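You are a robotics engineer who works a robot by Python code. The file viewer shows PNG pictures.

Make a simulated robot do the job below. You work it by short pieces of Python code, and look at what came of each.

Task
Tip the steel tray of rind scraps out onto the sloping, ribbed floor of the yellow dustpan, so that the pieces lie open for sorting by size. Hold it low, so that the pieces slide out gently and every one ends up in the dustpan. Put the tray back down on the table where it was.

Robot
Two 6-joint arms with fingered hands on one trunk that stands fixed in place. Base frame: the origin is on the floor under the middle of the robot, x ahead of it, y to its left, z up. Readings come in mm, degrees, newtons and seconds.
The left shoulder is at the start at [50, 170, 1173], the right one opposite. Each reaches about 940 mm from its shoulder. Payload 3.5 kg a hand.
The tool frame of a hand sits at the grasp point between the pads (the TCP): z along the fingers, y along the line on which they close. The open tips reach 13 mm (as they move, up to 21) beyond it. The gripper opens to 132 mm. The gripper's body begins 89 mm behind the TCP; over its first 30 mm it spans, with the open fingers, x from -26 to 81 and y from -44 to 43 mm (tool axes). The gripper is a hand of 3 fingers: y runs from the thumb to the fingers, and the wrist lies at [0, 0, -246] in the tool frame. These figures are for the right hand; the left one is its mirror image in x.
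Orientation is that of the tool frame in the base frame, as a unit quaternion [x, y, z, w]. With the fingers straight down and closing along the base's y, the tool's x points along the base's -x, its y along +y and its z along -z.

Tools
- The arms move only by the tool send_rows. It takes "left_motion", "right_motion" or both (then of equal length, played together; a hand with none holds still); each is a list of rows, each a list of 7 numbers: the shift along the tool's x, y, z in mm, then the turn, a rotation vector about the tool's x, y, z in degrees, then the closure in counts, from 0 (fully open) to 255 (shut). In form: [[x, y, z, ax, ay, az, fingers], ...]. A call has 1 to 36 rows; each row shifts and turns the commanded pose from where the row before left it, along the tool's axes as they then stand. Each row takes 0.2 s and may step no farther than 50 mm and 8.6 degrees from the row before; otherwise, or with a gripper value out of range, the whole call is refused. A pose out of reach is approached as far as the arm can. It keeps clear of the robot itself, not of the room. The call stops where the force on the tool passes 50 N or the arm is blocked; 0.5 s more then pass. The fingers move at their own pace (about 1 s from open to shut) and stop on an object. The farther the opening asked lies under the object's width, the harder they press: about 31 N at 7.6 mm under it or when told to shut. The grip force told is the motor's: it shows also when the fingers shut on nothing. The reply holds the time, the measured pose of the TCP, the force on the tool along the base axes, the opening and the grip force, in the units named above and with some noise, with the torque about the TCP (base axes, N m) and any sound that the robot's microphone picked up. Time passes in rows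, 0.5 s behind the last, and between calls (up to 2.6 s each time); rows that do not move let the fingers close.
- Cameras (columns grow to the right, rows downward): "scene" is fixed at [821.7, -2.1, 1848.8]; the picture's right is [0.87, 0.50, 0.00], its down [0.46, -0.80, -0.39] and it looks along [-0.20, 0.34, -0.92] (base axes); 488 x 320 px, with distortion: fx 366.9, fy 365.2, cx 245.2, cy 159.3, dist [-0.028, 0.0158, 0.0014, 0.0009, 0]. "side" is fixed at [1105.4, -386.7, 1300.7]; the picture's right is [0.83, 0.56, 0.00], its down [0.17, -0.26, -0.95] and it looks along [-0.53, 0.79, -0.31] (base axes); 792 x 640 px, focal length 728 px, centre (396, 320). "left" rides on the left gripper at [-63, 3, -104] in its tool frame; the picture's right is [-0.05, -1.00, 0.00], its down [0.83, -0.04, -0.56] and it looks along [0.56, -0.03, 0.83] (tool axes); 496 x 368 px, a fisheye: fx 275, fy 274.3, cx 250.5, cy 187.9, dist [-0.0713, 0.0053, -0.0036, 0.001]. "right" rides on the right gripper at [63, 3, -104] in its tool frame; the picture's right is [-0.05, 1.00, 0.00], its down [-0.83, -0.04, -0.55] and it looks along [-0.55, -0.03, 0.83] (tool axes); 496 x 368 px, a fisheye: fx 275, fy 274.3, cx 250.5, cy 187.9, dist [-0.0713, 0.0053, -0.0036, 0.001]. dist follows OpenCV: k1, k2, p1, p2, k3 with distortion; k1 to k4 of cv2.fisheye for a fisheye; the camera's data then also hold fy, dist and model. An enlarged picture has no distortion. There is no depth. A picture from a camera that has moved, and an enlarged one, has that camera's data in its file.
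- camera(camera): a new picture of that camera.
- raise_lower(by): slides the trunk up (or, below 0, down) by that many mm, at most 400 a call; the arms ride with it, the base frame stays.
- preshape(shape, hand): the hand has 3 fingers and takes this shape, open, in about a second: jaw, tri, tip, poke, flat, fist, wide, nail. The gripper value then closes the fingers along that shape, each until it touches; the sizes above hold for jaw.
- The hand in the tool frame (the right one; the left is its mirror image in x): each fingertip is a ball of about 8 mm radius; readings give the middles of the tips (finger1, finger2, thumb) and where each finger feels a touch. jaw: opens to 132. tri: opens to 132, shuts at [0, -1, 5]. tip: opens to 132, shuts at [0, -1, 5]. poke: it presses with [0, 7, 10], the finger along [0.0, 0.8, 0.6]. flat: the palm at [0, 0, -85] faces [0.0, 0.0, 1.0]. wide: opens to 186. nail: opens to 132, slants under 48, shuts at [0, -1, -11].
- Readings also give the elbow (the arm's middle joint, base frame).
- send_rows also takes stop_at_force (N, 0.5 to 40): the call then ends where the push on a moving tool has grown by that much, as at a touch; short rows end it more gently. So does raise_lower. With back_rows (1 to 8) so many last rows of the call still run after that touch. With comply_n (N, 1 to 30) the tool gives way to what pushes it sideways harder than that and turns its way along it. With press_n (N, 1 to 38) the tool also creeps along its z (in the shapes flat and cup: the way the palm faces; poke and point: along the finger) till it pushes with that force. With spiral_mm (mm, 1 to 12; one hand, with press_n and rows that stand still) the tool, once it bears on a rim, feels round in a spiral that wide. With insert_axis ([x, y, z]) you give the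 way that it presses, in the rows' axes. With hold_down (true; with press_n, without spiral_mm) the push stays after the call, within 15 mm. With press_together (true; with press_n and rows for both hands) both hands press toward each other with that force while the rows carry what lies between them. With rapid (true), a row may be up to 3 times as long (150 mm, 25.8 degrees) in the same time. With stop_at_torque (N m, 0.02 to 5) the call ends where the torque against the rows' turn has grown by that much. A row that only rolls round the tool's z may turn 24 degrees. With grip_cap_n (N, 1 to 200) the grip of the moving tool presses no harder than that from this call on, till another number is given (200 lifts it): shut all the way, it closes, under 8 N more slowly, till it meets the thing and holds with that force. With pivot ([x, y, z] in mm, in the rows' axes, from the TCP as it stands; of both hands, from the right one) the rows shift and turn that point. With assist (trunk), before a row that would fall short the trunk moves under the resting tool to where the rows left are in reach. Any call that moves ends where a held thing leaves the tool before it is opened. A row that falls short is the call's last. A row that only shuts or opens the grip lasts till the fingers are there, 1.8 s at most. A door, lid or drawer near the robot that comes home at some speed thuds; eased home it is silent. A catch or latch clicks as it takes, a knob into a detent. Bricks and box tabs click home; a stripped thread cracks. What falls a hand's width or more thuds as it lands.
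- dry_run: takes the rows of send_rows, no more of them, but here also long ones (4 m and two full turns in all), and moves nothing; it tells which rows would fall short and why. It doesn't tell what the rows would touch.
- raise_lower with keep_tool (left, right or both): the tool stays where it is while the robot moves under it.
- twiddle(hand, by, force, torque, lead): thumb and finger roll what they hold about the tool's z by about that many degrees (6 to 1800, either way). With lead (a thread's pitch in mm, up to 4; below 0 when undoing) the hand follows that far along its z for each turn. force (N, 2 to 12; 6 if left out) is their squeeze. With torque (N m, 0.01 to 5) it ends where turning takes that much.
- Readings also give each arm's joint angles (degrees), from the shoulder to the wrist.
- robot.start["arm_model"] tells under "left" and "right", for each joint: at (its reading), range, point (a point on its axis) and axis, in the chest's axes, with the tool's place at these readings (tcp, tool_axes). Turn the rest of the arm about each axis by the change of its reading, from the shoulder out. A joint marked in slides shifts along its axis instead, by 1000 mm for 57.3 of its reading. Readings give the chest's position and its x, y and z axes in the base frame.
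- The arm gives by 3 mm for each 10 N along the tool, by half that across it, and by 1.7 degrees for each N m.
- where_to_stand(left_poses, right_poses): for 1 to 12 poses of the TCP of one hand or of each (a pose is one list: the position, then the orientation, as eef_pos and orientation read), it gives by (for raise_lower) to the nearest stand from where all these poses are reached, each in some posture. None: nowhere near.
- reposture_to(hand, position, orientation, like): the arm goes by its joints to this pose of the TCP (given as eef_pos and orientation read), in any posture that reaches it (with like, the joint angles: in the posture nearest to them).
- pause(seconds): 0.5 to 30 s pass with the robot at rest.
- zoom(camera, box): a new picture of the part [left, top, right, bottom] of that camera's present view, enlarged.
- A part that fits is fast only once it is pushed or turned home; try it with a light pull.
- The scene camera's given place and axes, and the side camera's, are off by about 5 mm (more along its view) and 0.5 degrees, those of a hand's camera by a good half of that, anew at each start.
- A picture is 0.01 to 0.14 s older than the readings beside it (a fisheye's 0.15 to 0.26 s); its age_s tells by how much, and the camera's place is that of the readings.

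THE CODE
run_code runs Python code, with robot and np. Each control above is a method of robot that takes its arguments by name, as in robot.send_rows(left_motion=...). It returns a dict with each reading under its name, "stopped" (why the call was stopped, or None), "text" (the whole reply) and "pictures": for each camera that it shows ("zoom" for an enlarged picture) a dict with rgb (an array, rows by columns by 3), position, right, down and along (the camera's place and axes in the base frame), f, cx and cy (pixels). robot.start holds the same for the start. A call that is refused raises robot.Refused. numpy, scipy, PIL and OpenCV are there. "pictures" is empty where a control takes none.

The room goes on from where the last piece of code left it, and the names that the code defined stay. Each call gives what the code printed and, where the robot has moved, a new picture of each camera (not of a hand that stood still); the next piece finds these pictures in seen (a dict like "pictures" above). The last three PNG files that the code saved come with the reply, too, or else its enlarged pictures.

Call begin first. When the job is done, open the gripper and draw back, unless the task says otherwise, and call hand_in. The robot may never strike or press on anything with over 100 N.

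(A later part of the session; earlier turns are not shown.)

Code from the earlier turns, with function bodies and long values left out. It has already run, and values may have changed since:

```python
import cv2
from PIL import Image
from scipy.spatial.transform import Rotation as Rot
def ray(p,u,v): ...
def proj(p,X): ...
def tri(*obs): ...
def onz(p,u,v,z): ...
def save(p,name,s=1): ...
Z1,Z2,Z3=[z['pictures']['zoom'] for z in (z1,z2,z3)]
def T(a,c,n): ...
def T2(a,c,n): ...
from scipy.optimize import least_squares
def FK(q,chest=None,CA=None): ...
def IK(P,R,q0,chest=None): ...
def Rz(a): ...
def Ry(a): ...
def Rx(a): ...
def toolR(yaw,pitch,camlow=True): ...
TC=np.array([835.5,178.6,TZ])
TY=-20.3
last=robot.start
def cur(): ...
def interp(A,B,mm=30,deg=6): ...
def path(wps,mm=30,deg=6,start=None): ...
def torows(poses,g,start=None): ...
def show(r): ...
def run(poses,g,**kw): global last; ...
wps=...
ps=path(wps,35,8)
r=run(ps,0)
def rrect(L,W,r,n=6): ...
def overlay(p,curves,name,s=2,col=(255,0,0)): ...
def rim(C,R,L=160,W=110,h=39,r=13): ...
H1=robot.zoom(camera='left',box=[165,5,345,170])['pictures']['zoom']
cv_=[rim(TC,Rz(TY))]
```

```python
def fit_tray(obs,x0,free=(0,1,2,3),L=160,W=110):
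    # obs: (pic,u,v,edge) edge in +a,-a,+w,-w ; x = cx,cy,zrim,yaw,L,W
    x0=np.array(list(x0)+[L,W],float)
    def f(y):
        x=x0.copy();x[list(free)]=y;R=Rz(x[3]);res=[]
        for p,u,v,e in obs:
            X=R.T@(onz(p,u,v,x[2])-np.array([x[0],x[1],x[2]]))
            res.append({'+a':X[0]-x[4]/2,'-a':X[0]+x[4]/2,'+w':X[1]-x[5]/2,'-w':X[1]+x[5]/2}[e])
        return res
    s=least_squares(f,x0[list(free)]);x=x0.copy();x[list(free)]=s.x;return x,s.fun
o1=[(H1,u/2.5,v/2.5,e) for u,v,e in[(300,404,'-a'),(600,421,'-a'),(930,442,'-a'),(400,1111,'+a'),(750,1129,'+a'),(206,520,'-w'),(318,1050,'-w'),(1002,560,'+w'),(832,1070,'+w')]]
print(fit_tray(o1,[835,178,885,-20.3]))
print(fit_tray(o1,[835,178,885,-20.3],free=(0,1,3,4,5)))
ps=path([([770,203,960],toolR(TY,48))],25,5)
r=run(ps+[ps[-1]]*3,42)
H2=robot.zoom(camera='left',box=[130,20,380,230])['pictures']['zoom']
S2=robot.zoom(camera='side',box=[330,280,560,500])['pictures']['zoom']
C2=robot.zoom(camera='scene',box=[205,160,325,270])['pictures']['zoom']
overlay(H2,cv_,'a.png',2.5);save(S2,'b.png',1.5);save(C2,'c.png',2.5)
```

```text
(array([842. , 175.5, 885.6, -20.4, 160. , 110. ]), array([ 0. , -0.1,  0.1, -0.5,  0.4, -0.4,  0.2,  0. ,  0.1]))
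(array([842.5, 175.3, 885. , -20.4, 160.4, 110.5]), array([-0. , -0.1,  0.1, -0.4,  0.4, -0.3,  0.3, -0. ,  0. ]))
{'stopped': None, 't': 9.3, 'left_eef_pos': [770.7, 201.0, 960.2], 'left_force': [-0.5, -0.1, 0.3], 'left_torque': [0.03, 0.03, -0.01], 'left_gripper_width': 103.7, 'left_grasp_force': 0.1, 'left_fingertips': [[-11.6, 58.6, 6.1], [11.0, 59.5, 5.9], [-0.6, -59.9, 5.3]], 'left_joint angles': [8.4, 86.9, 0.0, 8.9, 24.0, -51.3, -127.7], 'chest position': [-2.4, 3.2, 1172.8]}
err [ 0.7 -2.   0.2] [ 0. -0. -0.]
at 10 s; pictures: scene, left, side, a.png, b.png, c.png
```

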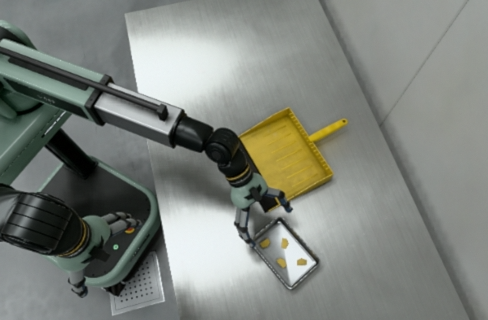

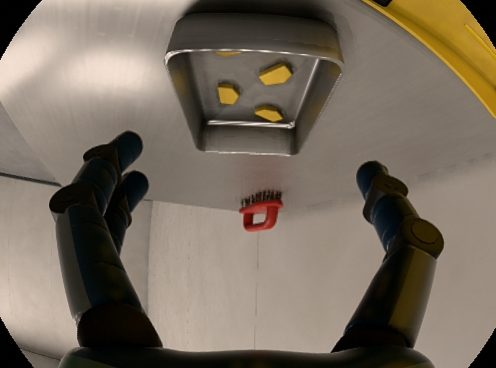

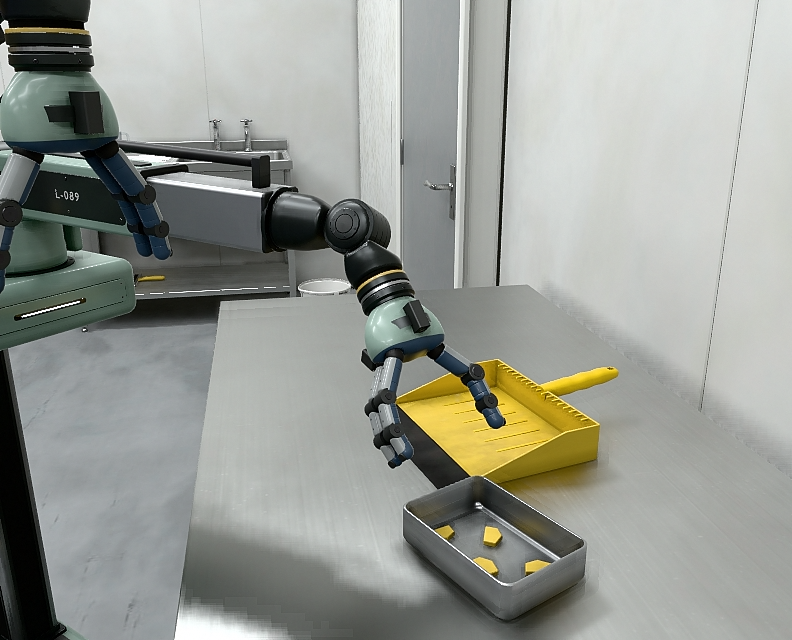

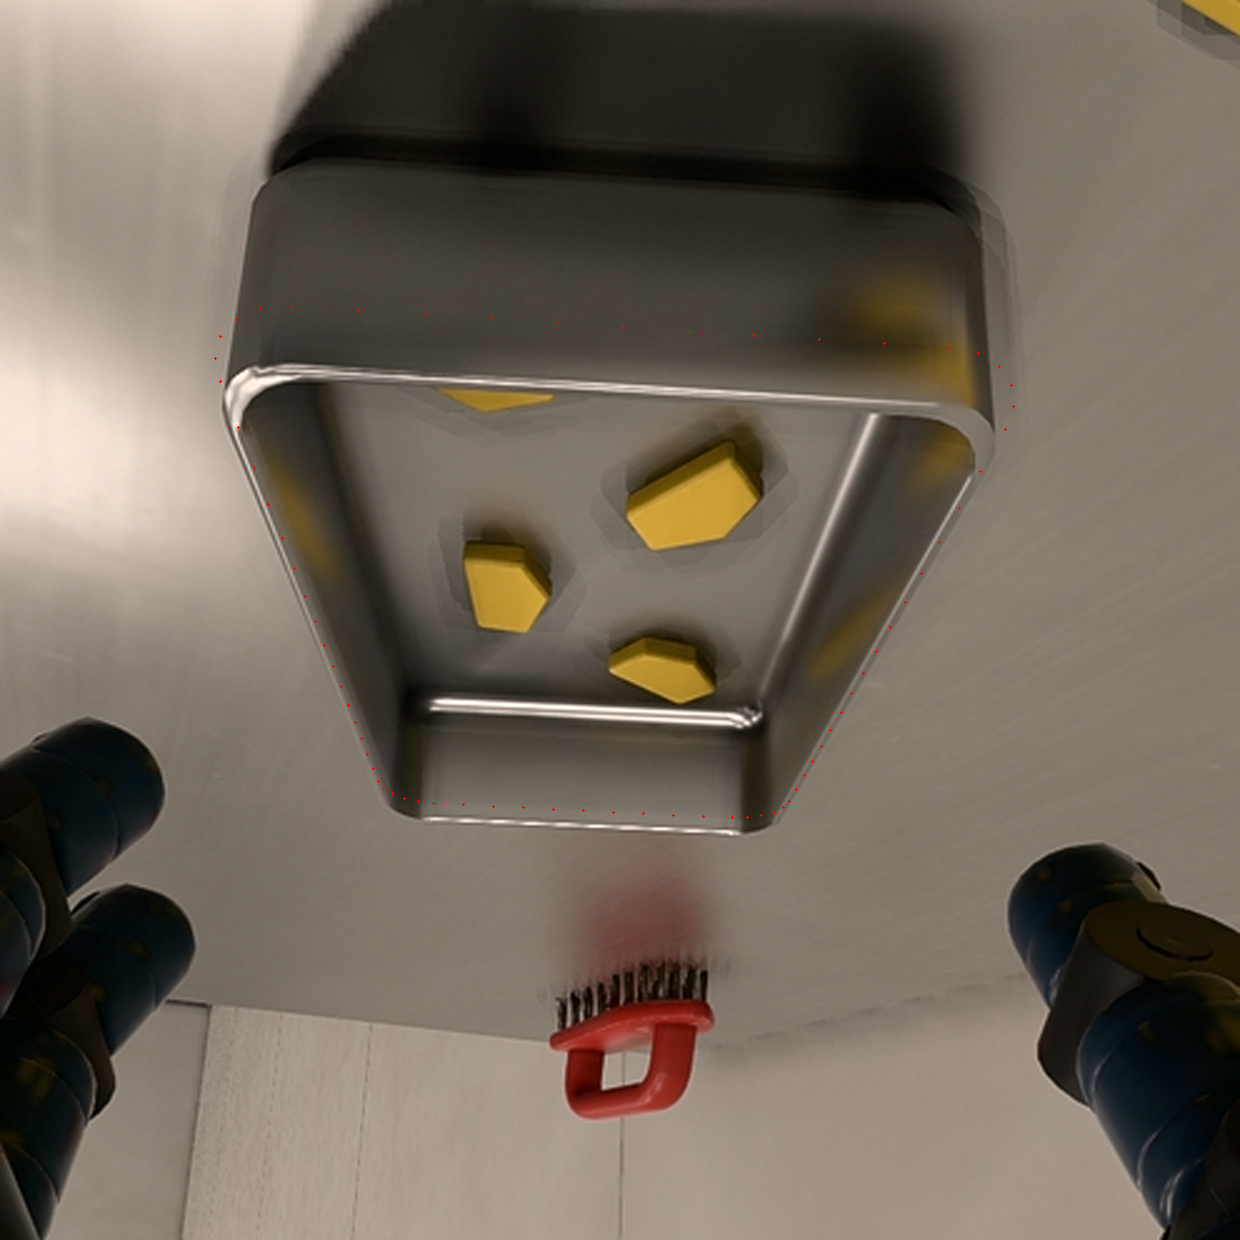

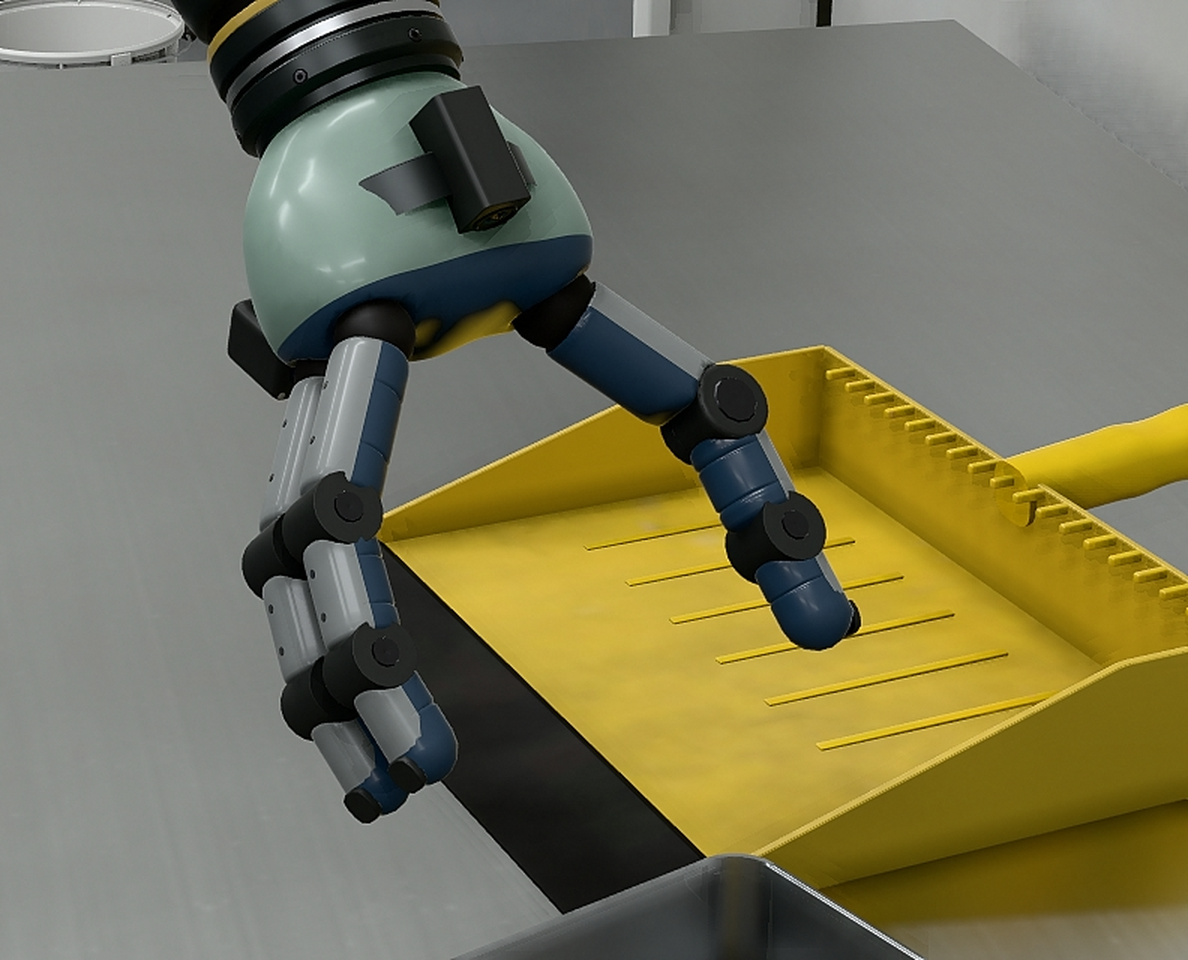

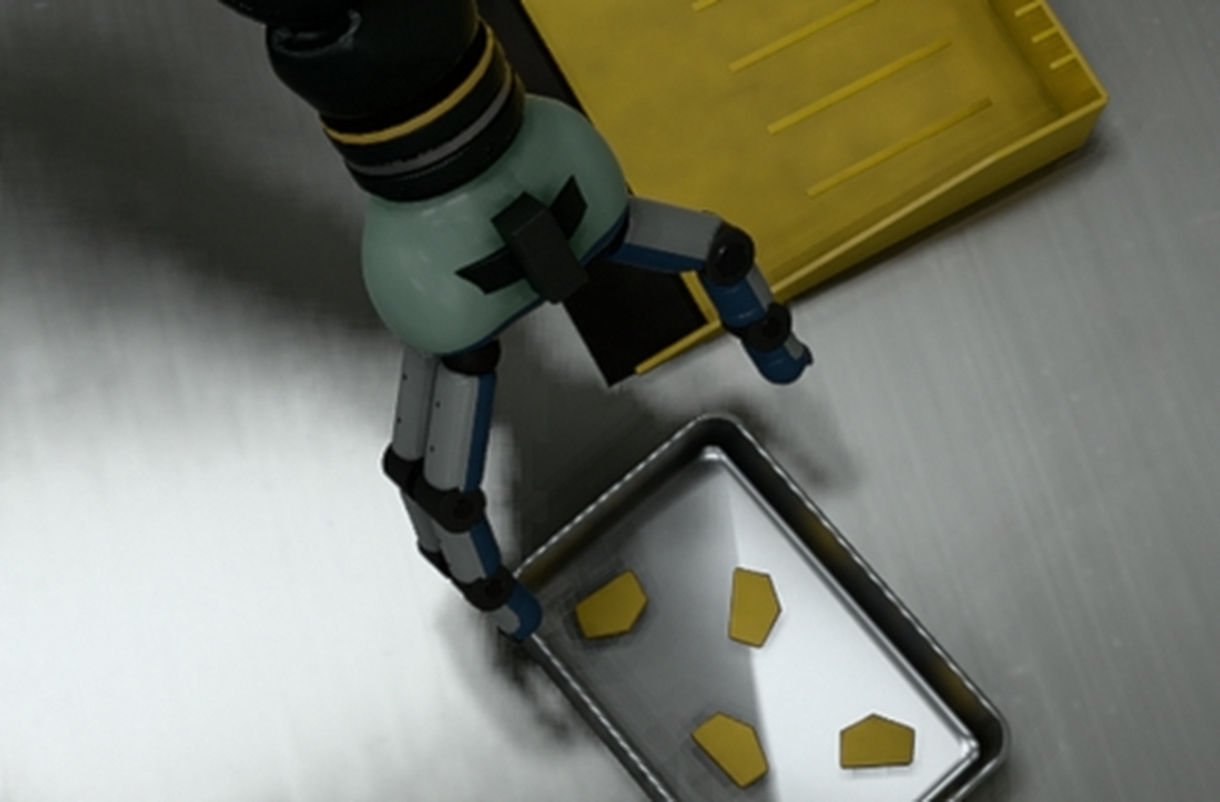

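```python
o2=[(H2,u/2.5,v/2.5,e) for u,v,e in[(300,366,'-a'),(600,382,'-a'),(900,400,'-a'),(430,822,'+a'),(730,835,'+a'),(236,450,'-w'),(378,785,'-w'),(975,485,'+w'),(795,795,'+w')]]
print(fit_tray(o2,[835,178,885,-20.3]))
print(fit_tray(o1+o2,[835,178,885,-20.3],free=(0,1,2,3,4,5)))
P,R=cur()
tips=[P+R@np.array(t) for t in last['left_fingertips']]
print(tips)
X,e=tri((S2,815/1.5,613/1.5),(C2,783/2.5,360/2.5));print('thumb',X,e,X-tips[2])
X,e=tri((S2,425/1.5,748/1.5),(C2,517/2.5,615/2.5));print('finger2',X,e,X-tips[1])
print(proj(S2,tips)*1.5,proj(C2,tips)*2.5,proj(H2,tips)*2.5)
for n,a,c in [('thumb dip',(793,524),(775,322)),('thumb pip',(735,398),(735,250)),('f dip',(385,650),(490,590)),('f pip',(349,506),(463,508)),('lump front',(495,215),(565,290))]:
    X,e=tri((S2,a[0]/1.5,a[1]/1.5),(C2,c[0]/2.5,c[1]/2.5));print(n,R.T@(X-P),e)
```

```text
(array([841.5, 176.2, 888. , -19.9, 160. , 110. ]), array([-0.3, -0.4, -0.2,  0.6,  0.2,  0.5,  0.8, -0.3, -0.9]))
(array([836.8, 177.6, 890.8, -20.1, 156. , 106.5]), array([ 0.1,  0.2,  0.6, -0.9,  0.3, -0.5, -0.4,  0.3, -0.1, -0.1, -0.4,
       -0.3,  0.7, -0.1,  0.1,  0.9, -0. , -0.1]))
[array([746.1, 147.6, 947.9]), array([761.4, 141. , 963.1]), array([794.4, 256.1, 955.9])]
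thumb [795.2 262.8 952.8] [0.3, 0.3] [ 0.7  6.7 -3.1]
finger2 [759.7 140.3 959.7] [0.9, 0.9] [-1.7 -0.7 -3.5]
[[388.8 765.6]
 [429.4 735.1]
 [799.3 611.3]] [[494.7 581.3]
 [525.4 613.7]
 [773.9 373.2]] [[  90.4  781.3]
 [ 121.   943.9]
 [1062.6  912.3]]
thumb dip [  2.9 -67.4 -14.9] [0.3, 0.3]
thumb pip [  3.3 -66.9 -49.6] [0.1, 0.1]
f dip [ 15.4  65.1 -14.6] [0.8, 0.8]
f pip [ 15.6  58.6 -48. ] [0.4, 0.4]
lump front [  31.7   -1.4 -101.7] [0.2, 0.2]
at 10 s; pictures: none, as the robot has not moved
```

```python
TZ=848.5;TC=np.array([839.,177.,TZ]);TY=-20.1
a_=Rz(TY)[:,0]
RG=toolR(TY,48);PG=TC-25*a_+[0,0,26.5]
print(PG)
ps=path([(PG+[0,0,70],RG),(PG+[0,0,38],RG)],15,5)
r=run(ps+[ps[-1]]*2,0)
H3=robot.zoom(camera='left',box=[60,0,450,260])['pictures']['zoom']
S3=robot.zoom(camera='side',box=[360,400,620,640])['pictures']['zoom']
C3=robot.zoom(camera='scene',box=[225,195,335,305])['pictures']['zoom']
cv_=[rim(TC,Rz(TY),159,109,39.5)]
overlay(H3,cv_,'a.png',2.5);save(S3,'b.png',1.5);save(C3,'c.png',2.5)
```

```text
[815.5 185.6 875. ]
{'stopped': None, 't': 11.6, 'left_eef_pos': [815.6, 186.5, 914.8], 'left_force': [-0.5, -0.3, 0.3], 'left_torque': [0.0, 0.01, 0.02], 'left_gripper_width': 131.5, 'left_grasp_force': 0.0, 'left_fingertips': [[-11.7, 73.9, 4.4], [12.0, 74.6, 5.2], [0.3, -75.3, 4.3]], 'left_joint angles': [6.6, 83.0, 0.0, 11.6, 24.1, -47.0, -127.6], 'chest position': [-2.4, 3.2, 1172.9]}
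err [0.1 0.9 1.8] [ 0.  -0.  -0.2]
at 12 s; pictures: scene, left, side, a.png, b.png, c.png
```

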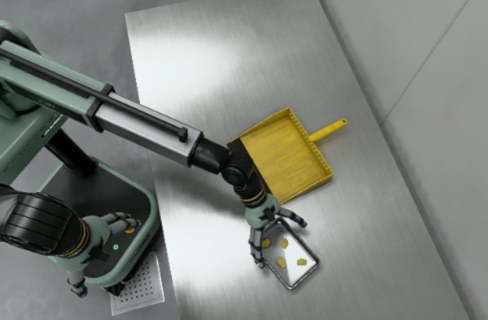

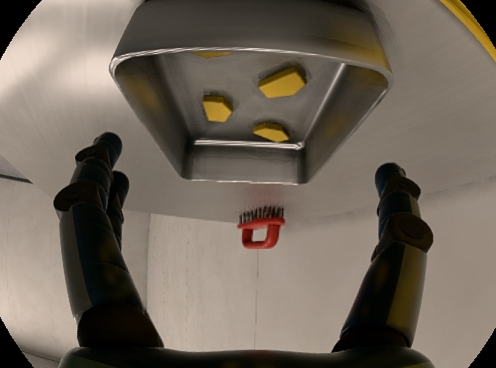

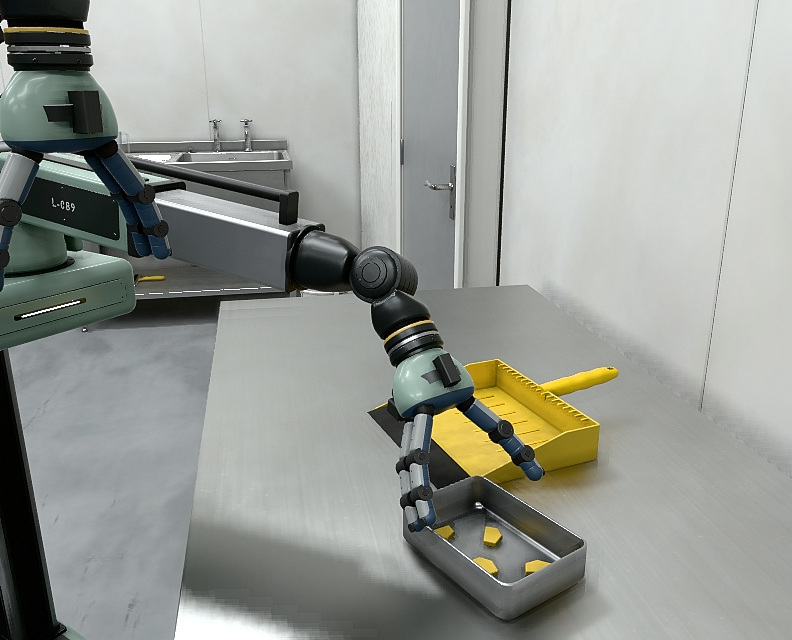

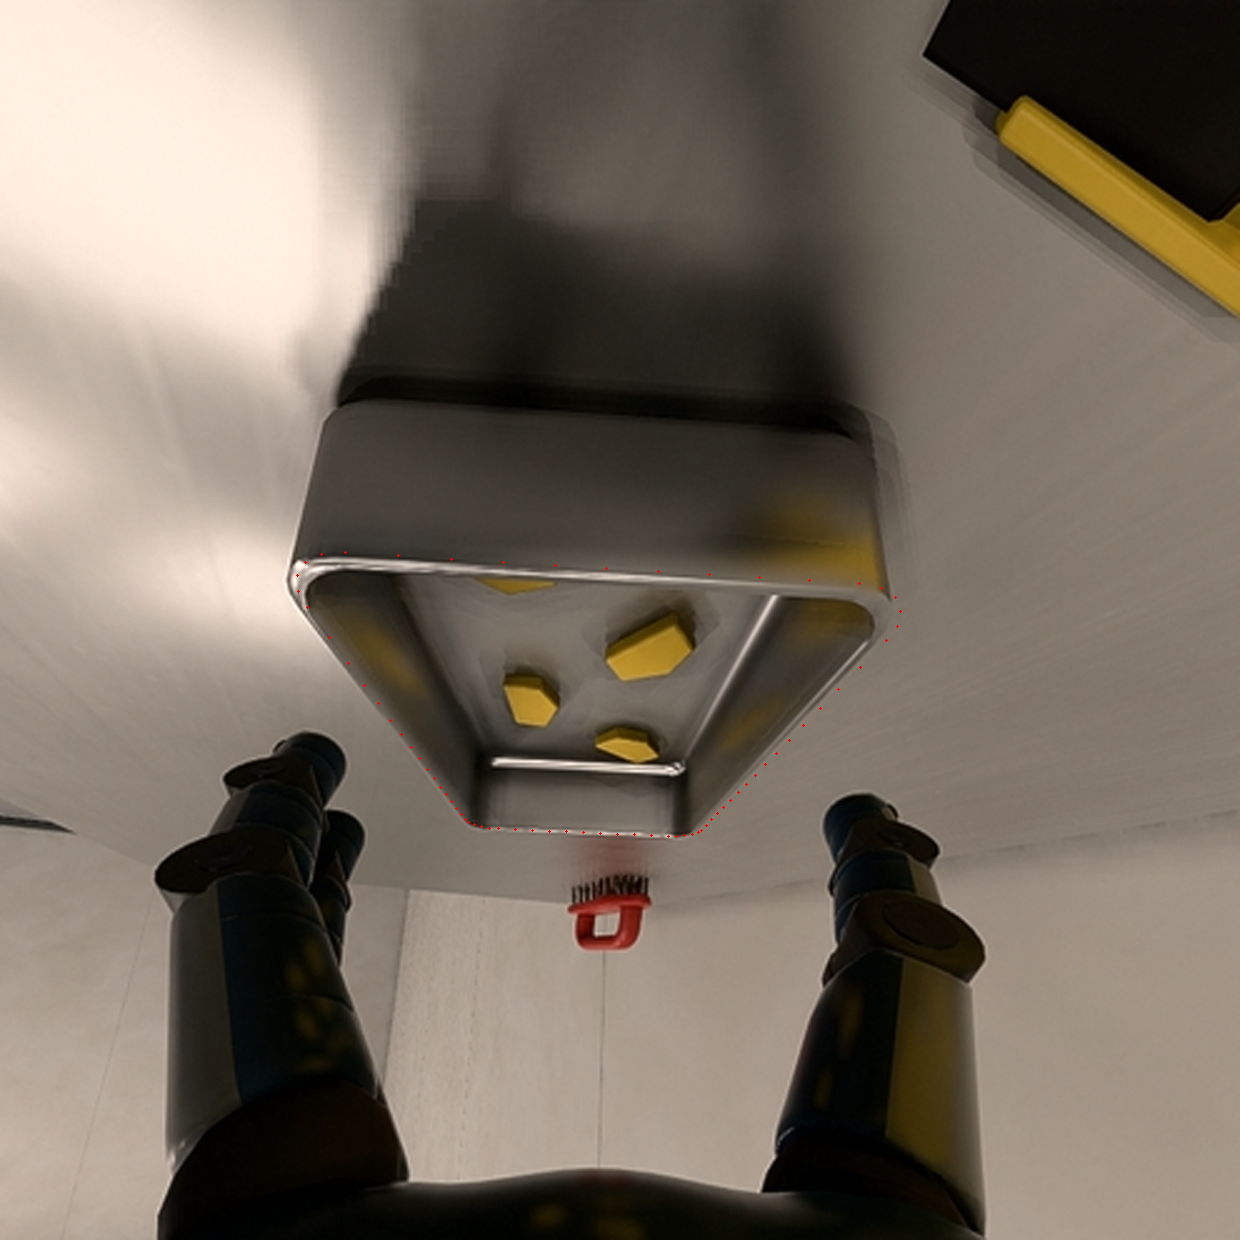

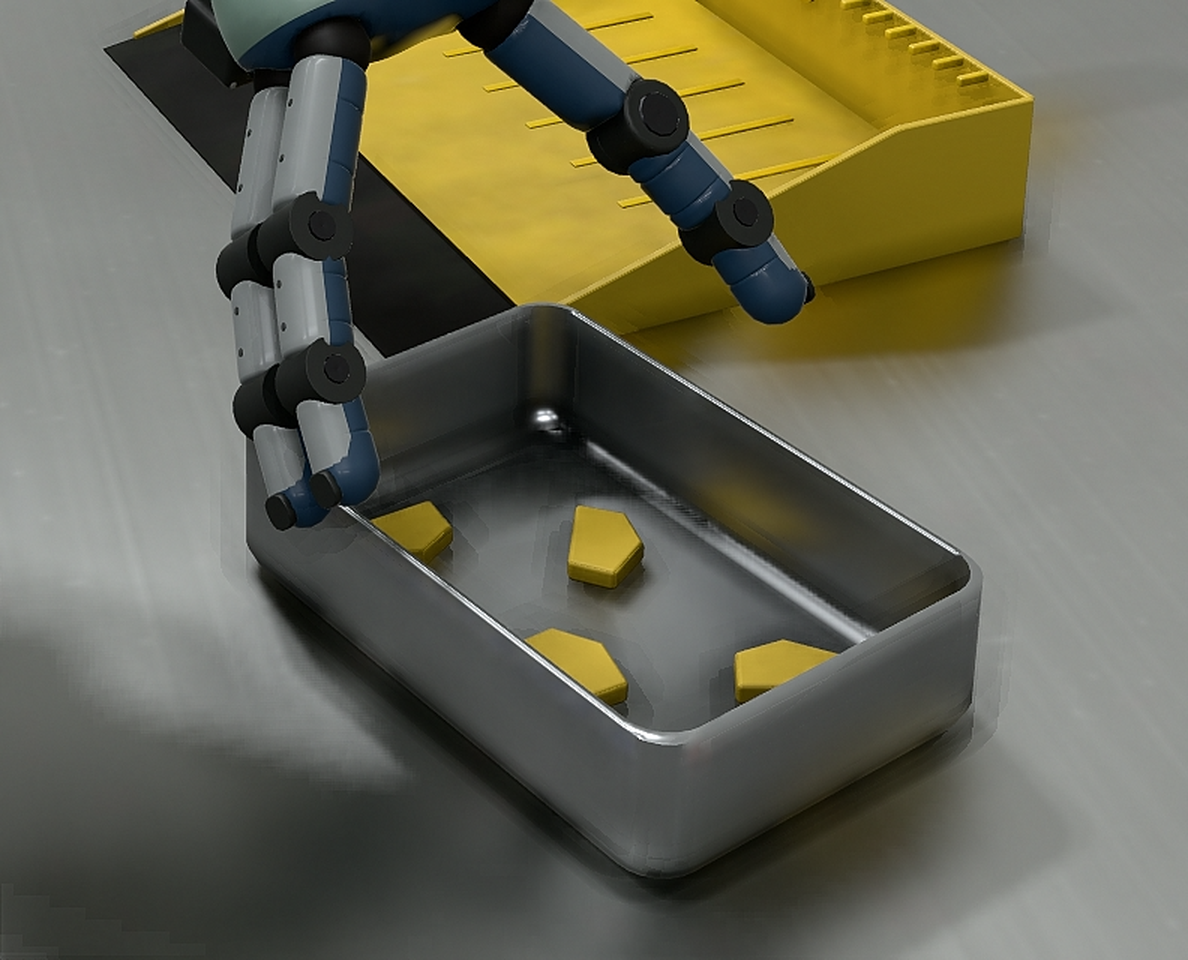

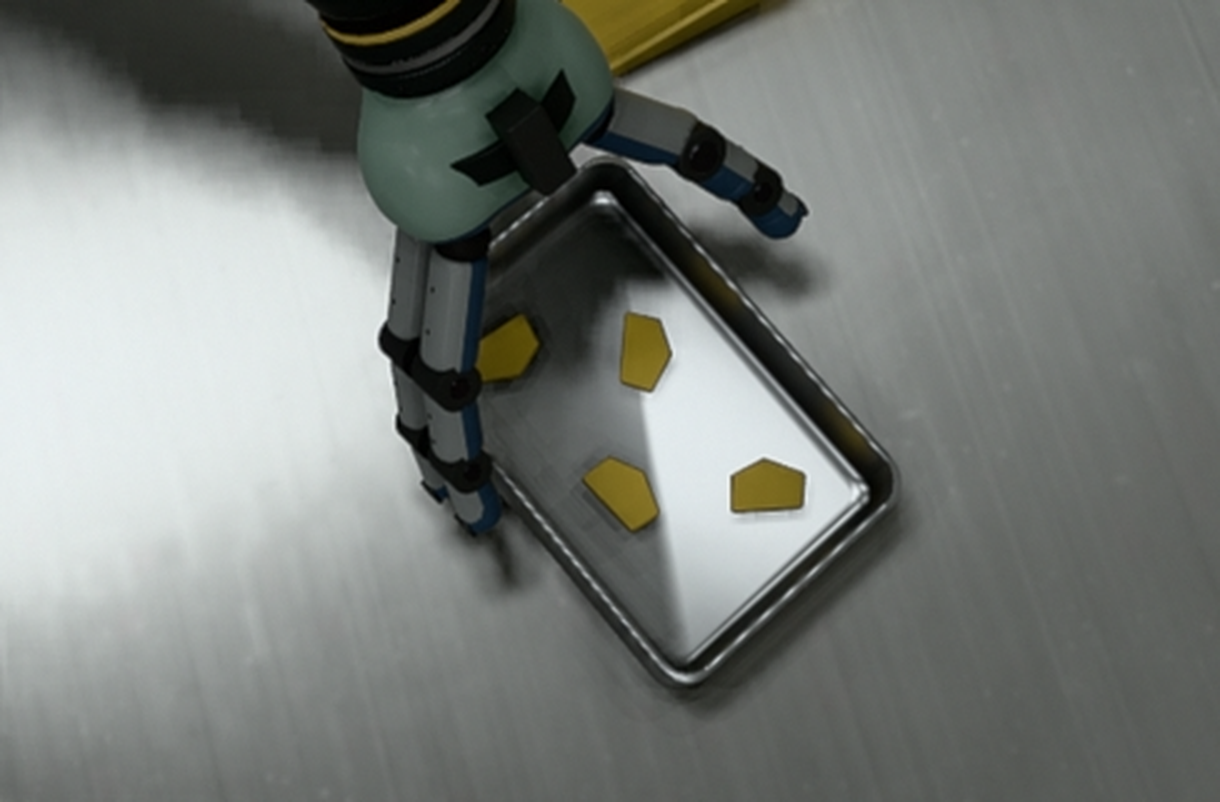

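```python
w_=Rz(TY)[:,1]
TC=TC-1.5*w_+0.5*a_
PG=TC-25*a_+[0,0,26.5]
ps=path([(PG+[0,0,30],RG),(PG,RG)],5,5)
r=run(ps+[ps[-1]]*2,0,stop_at_force=3)
print([l for l in r['text'].split('\n') if 'left' in l or 'sound' in l])
S3=robot.zoom(camera='side',box=[360,430,620,640])['pictures']['zoom']
C3=robot.zoom(camera='scene',box=[225,195,335,305])['pictures']['zoom']
```

```text
{'stopped': None, 't': 14.0, 'left_eef_pos': [815.2, 185.8, 874.5], 'left_force': [-1.3, -0.1, 0.0], 'left_torque': [0.01, 0.03, 0.0], 'left_gripper_width': 131.5, 'left_grasp_force': 0.0, 'left_fingertips': [[-11.7, 73.9, 4.4], [12.0, 74.6, 5.2], [0.3, -75.3, 4.3]], 'left_touch': [[-13.9, 56.3, -34.1], None, None], 'left_joint angles': [6.3, 79.3, 0.0, 11.9, 25.2, -43.3, -128.9], 'chest position': [-2.4, 3.1, 1172.9]}
err [-0.3  1.8 -0.5] [-0.1  0.   0.4]
['left_eef_pos: [815.2, 185.8, 874.5]', 'left_orientation: [0.92, -0.159, 0.353, 0.062]', 'left_force: [-1.3, -0.1, 0.0]', 'left_mean force: [-0.03, -0.08, 0.34]', 'left_torque: [0.01, 0.03, 0.0]', 'left_gripper_width: 131.5', 'left_grasp_force: 0.0', 'left_shape: jaw', 'left_fingertips: [[-11.7, 73.9, 4.4], [12.0, 74.6, 5.2], [0.3, -75.3, 4.3]]', 'left_touch: [[-13.9, 56.3, -34.1], -, -]', 'left_joint angles: [6.3, 79.3, 0.0, 11.9, 25.2, -43.3, -128.9]', 'left_elbow: [563.7, 227.6, 1074.4]', "left joints allow a turn about the tool's z of: [40.0, -300.0]", 'trunk travel left (down, up): [-658.0, 52.0]']
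at 14 s; pictures: scene, left, side, 025_zoom.png, 026_zoom.png
```

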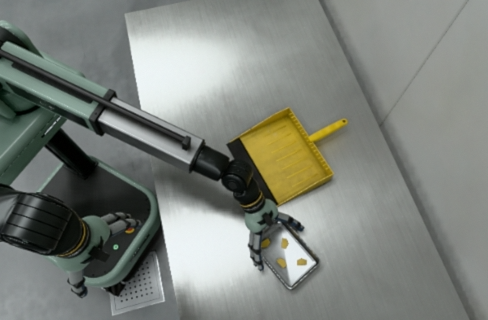

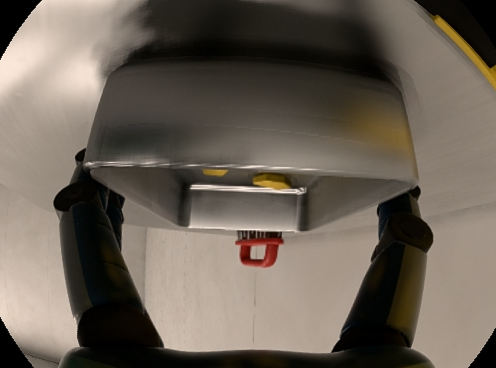

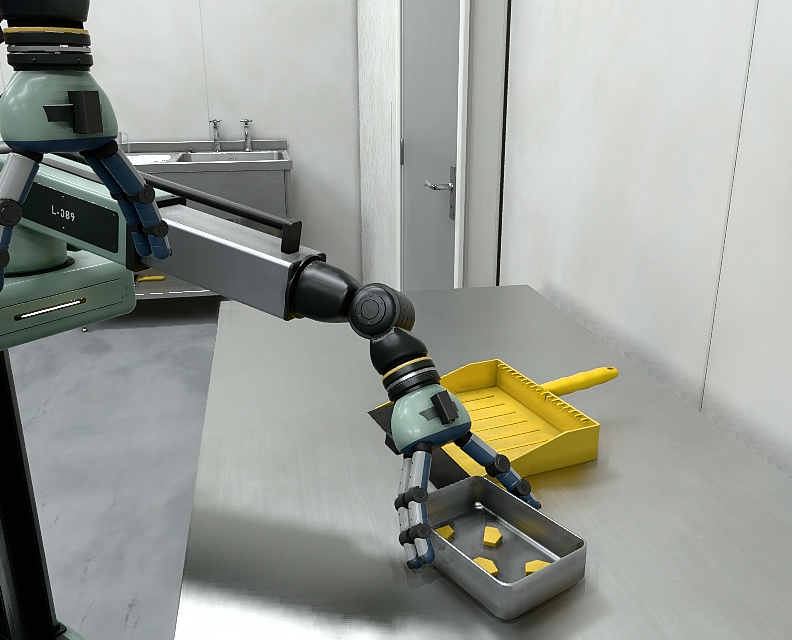

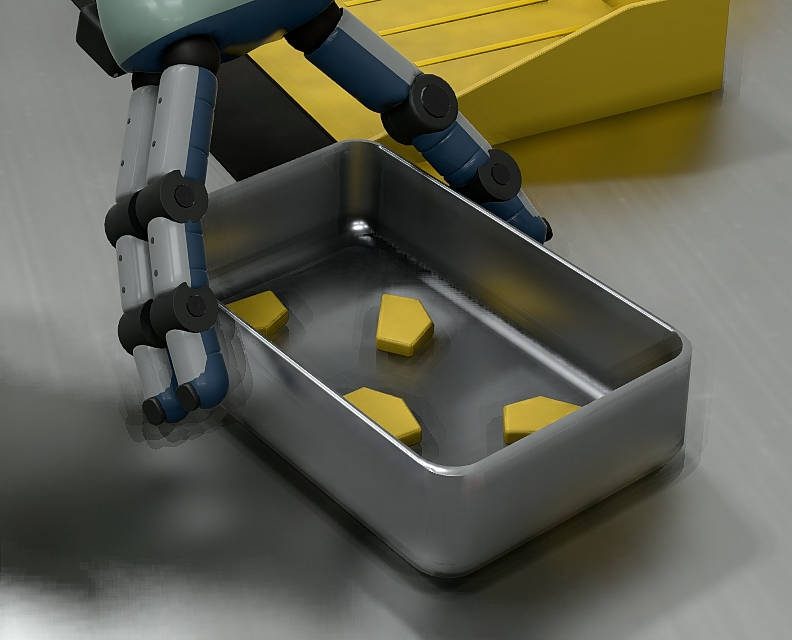

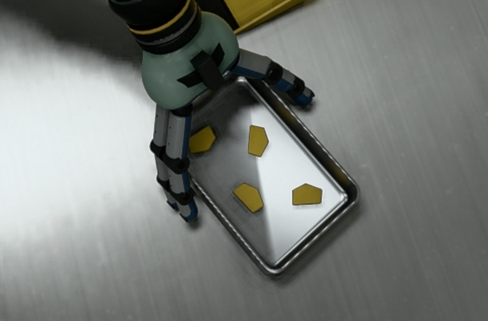

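```python
def txt(r): print('\n'.join(l for l in r['text'].split('\n') if not l.startswith('right') and not l.startswith('chest') and not l.startswith('trunk')))
ps=path([(PG+[0,0,1],RG)],5,5)
r=run(ps+[ps[-1]],0)
last=robot.send_rows(left_motion=[[0,0,0,0,0,0,g] for g in (10,20,30,40,60,255,255)],grip_cap_n=6);txt(last)
last=robot.send_rows(left_motion=[[0,0,0,0,0,0,255]]*4,grip_cap_n=28);txt(last)
S3=robot.zoom(camera='side',box=[360,430,620,640])['pictures']['zoom']
C3=robot.zoom(camera='scene',box=[225,195,335,305])['pictures']['zoom']
```

```text
{'stopped': None, 't': 14.6, 'left_eef_pos': [815.8, 183.9, 874.6], 'left_force': [0.3, 0.9, 0.3], 'left_torque': [0.02, 0.02, 0.02], 'left_gripper_width': 131.5, 'left_grasp_force': 0.0, 'left_fingertips': [[-11.7, 73.9, 4.4], [12.0, 74.6, 5.2], [0.3, -75.3, 4.3]], 'left_joint angles': [6.3, 79.4, 0.0, 11.9, 25.5, -43.5, -129.4], 'chest position': [-2.4, 3.2, 1172.8]}
err [ 0.3 -0.1 -1.4] [-0.2  0.  -0.1]
t: 17.2
left_eef_pos: [815.9, 183.6, 874.2]
left_orientation: [0.919, -0.164, 0.353, 0.065]
left_force: [-0.3, -0.4, 0.0]
left_mean force: [0.39, 0.07, 0.13]
left_torque: [-0.05, 0.02, -0.04]
left_gripper_width: 109.2
left_grasp_force: 6.2
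left_shape: jaw
left_fingertips: [[-12.0, 62.5, 4.7], [12.0, 62.3, 5.8], [-0.1, -61.4, 4.4]]
left_touch: [[-11.0, 54.8, 5.4], [11.6, 54.8, 6.0], [-0.7, -54.0, -21.8]]
left_joint angles: [6.3, 79.4, 0.0, 11.9, 25.6, -43.5, -129.5]
left_elbow: [567.5, 228.2, 1075.6]
left joints allow a turn about the tool's z of: [40.0, -300.0]
t: 18.1
left_eef_pos: [816.0, 183.8, 874.3]
left_orientation: [0.919, -0.163, 0.353, 0.064]
left_force: [0.0, 0.7, 1.0]
left_mean force: [-0.08, 0.17, 0.0]
left_torque: [-0.04, -0.01, 0.01]
left_gripper_width: 105.9
left_grasp_force: 28.0
left_shape: jaw
left_fingertips: [[-11.9, 60.9, 5.3], [12.1, 61.9, 6.4], [0.0, -60.4, 5.0]]
left_touch: [[-11.0, 55.6, 5.2], [11.8, 56.5, 6.6], [-0.6, -53.5, 3.7]]
left_joint angles: [6.3, 79.4, 0.0, 11.9, 25.6, -43.5, -129.4]
left_elbow: [567.5, 228.2, 1075.6]
left joints allow a turn about the tool's z of: [40.0, -300.0]
at 18 s; pictures: scene, left, side, 031_zoom.png, 032_zoom.png
```

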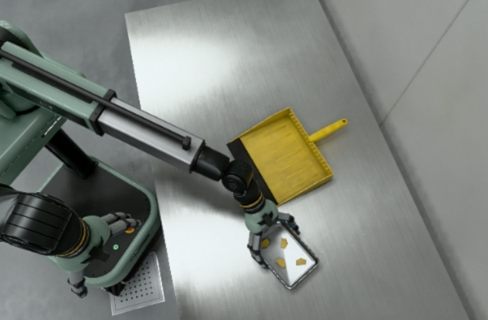

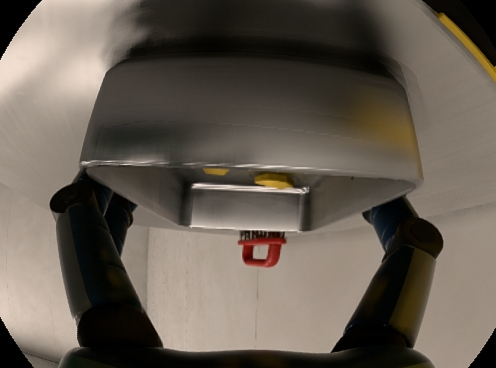

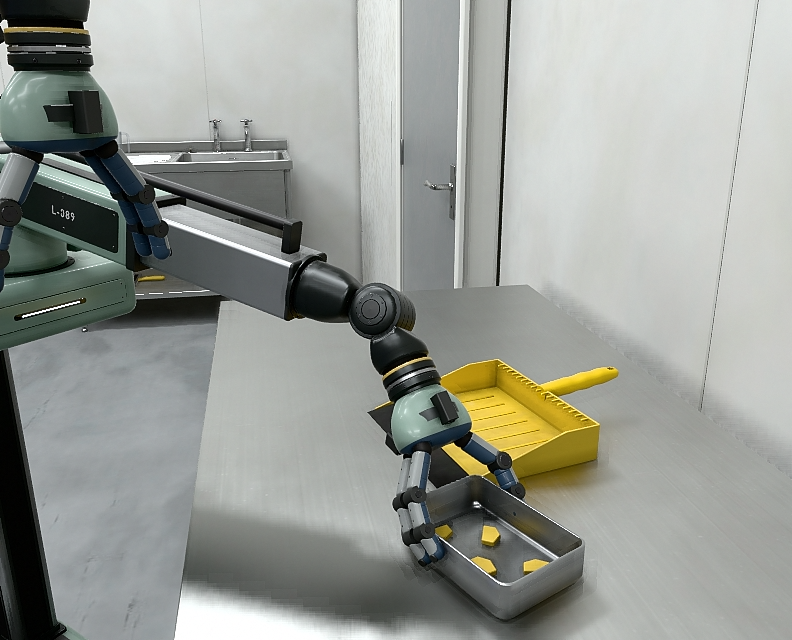

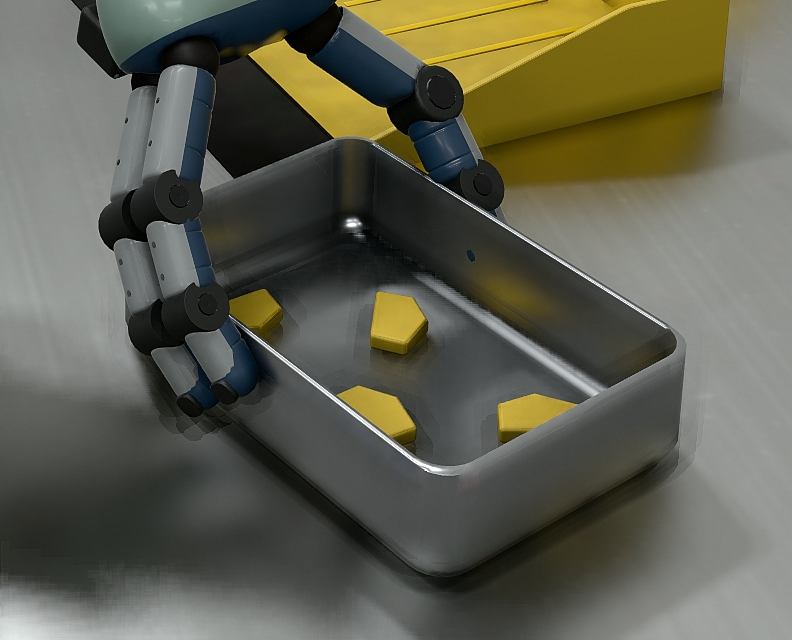

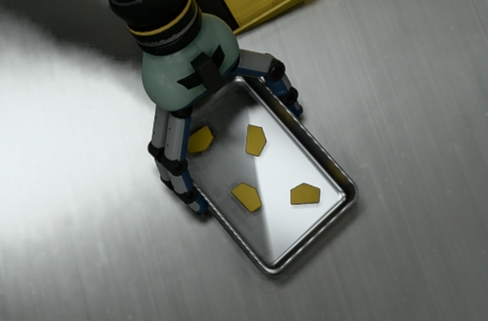

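```python
PGm,RGm=cur()
G0=robot.camera(camera='left')['pictures']['left']
ps=path([(PGm+[0,0,30],RGm)],4,5)
r=run(ps+[ps[-1]]*4,255,grip_cap_n=22);txt(r)
G1=robot.camera(camera='left')['pictures']['left']
S3=robot.zoom(camera='side',box=[360,410,620,620])['pictures']['zoom']
Image.fromarray(np.hstack([G0['rgb'],G1['rgb']]).astype(np.uint8)).resize((1488,552)).save('a.png');save(S3,'b.png')
```

```text
{'stopped': None, 't': 20.6, 'left_eef_pos': [816.0, 182.3, 904.9], 'left_force': [-0.1, 0.1, -2.5], 'left_torque': [0.03, 0.04, 0.01], 'left_gripper_width': 104.7, 'left_grasp_force': 21.8, 'left_fingertips': [[-11.9, 60.9, 5.3], [11.9, 60.3, 5.7], [1.0, -60.7, 4.3]], 'left_touch': [[-11.9, 54.6, 5.1], [10.7, 54.7, 6.5], [0.3, -55.7, 2.7]], 'left_joint angles': [6.3, 82.1, 0.0, 11.6, 24.3, -46.0, -127.8], 'chest position': [-2.2, 3.2, 1172.8]}
err [ 0.  -1.5  0.6] [ 0.  -0.  -0.1]
t: 20.6
left_eef_pos: [816.0, 182.3, 904.9]
left_orientation: [0.919, -0.164, 0.353, 0.064]
left_force: [-0.1, 0.1, -2.5]
left_mean force: [-0.2, 0.46, -1.93]
left_torque: [0.03, 0.04, 0.01]
left_gripper_width: 104.7
left_grasp_force: 21.8
left_shape: jaw
left_fingertips: [[-11.9, 60.9, 5.3], [11.9, 60.3, 5.7], [1.0, -60.7, 4.3]]
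left_touch: [[-11.9, 54.6, 5.1], [10.7, 54.7, 6.5], [0.3, -55.7, 2.7]]
left_joint angles: [6.3, 82.1, 0.0, 11.6, 24.3, -46.0, -127.8]
left_elbow: [564.4, 226.6, 1101.3]
left joints allow a turn about the tool's z of: [40.0, -300.0]
at 21 s; pictures: scene, left, side, a.png, b.png
```

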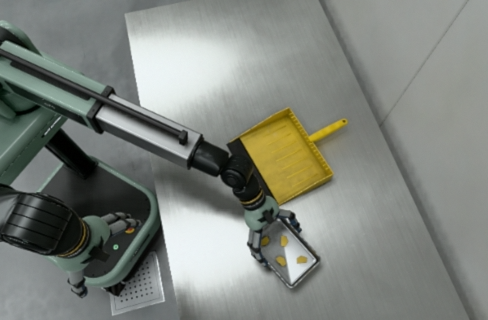

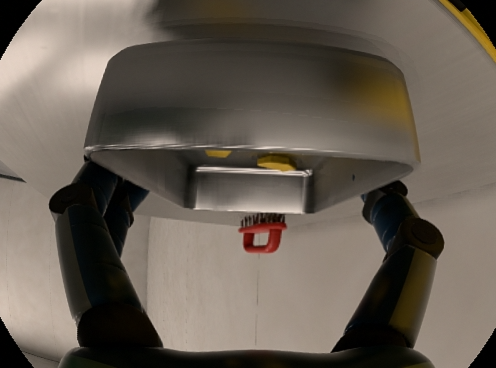

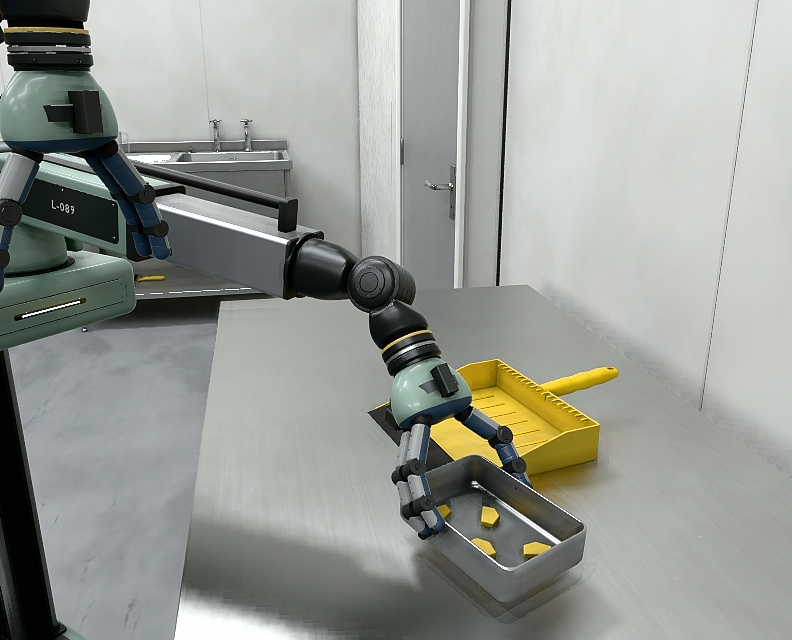

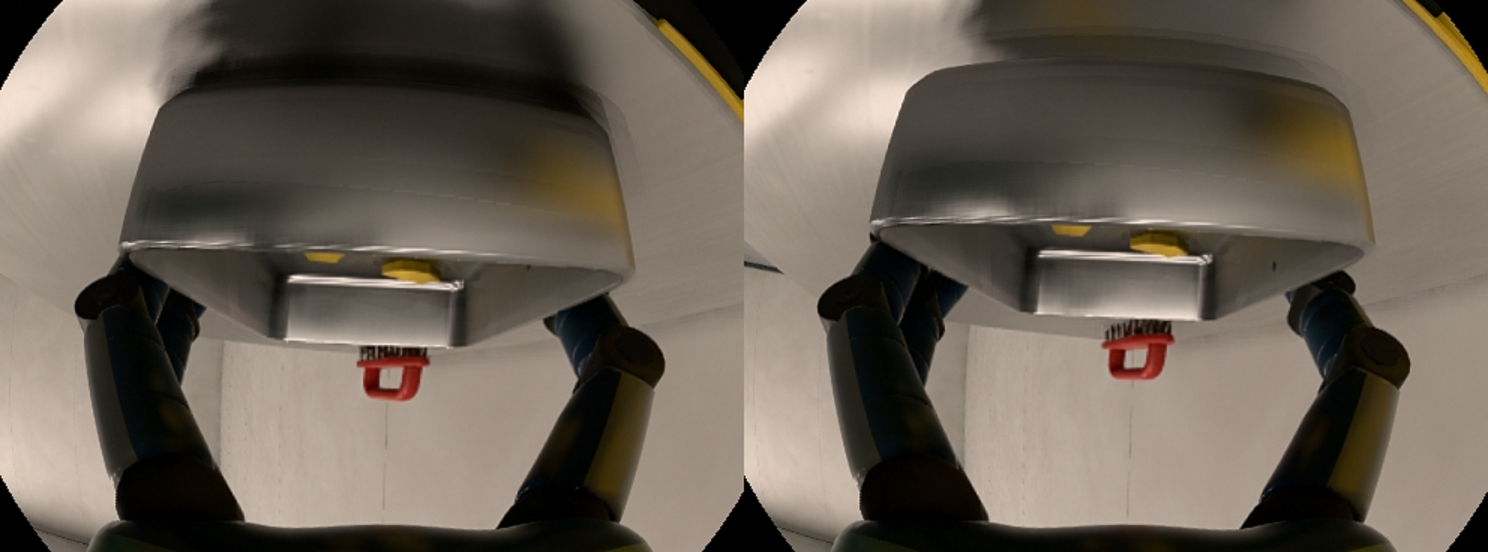

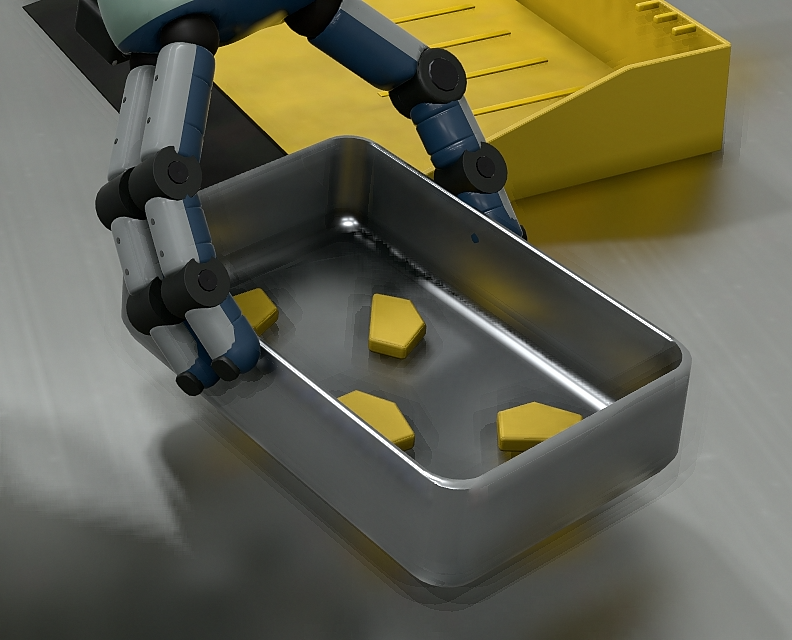

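```python
last=robot.pause(seconds=2);txt(last)
G2=robot.camera(camera='left')['pictures']['left']
S4=robot.zoom(camera='side',box=[360,410,620,620])['pictures']['zoom']
def edges(p,cols=(150,250,350),r0=20,r1=240):
    g=cv2.GaussianBlur(p['rgb'].astype(np.float32).mean(2),(7,3),0)
    out=[]
    for c in cols:
        d=np.abs(np.gradient(g[r0:r1,c]));pk=[i+r0 for i in range(1,len(d)-1) if d[i]>d[i-1] and d[i]>=d[i+1] and d[i]>7]
        out.append(pk)
    return out
for g in (G0,G1,G2): print(edges(g))
Image.fromarray(np.vstack([G0['rgb'][20:250],G1['rgb'][20:250],G2['rgb'][20:250]]).astype(np.uint8)).resize((992,1380),Image.LANCZOS).save('a.png');save(S4,'b.png')
```

```text
t: 22.6
left_eef_pos: [816.0, 182.2, 904.8]
left_orientation: [0.919, -0.164, 0.353, 0.064]
left_force: [-0.1, -0.1, -1.5]
left_mean force: [-0.17, -0.01, -2.09]
left_torque: [0.02, 0.03, 0.03]
left_gripper_width: 104.7
left_grasp_force: 22.3
left_shape: jaw
left_fingertips: [[-11.9, 60.9, 5.3], [11.9, 60.3, 5.7], [1.0, -60.7, 4.3]]
left_touch: [[-12.0, 54.2, 5.8], [11.8, 55.2, 5.7], [0.2, -55.0, 2.6]]
left_joint angles: [6.3, 82.1, 0.0, 11.6, 24.3, -46.0, -127.8]
left_elbow: [564.4, 226.6, 1101.3]
[[154, 159, 162, 166, 226], [163, 166, 186, 191, 227, 230], [172, 176, 215]]
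[[43, 133, 138, 140, 146, 149, 192], [144, 149, 168, 173, 211, 216, 229, 232], [49, 154, 157, 198]]
[[43, 133, 138, 140, 146, 149, 192], [144, 149, 168, 173, 211, 216, 229, 233], [49, 154, 157, 198]]
at 23 s; pictures: scene, side, a.png, b.png
```

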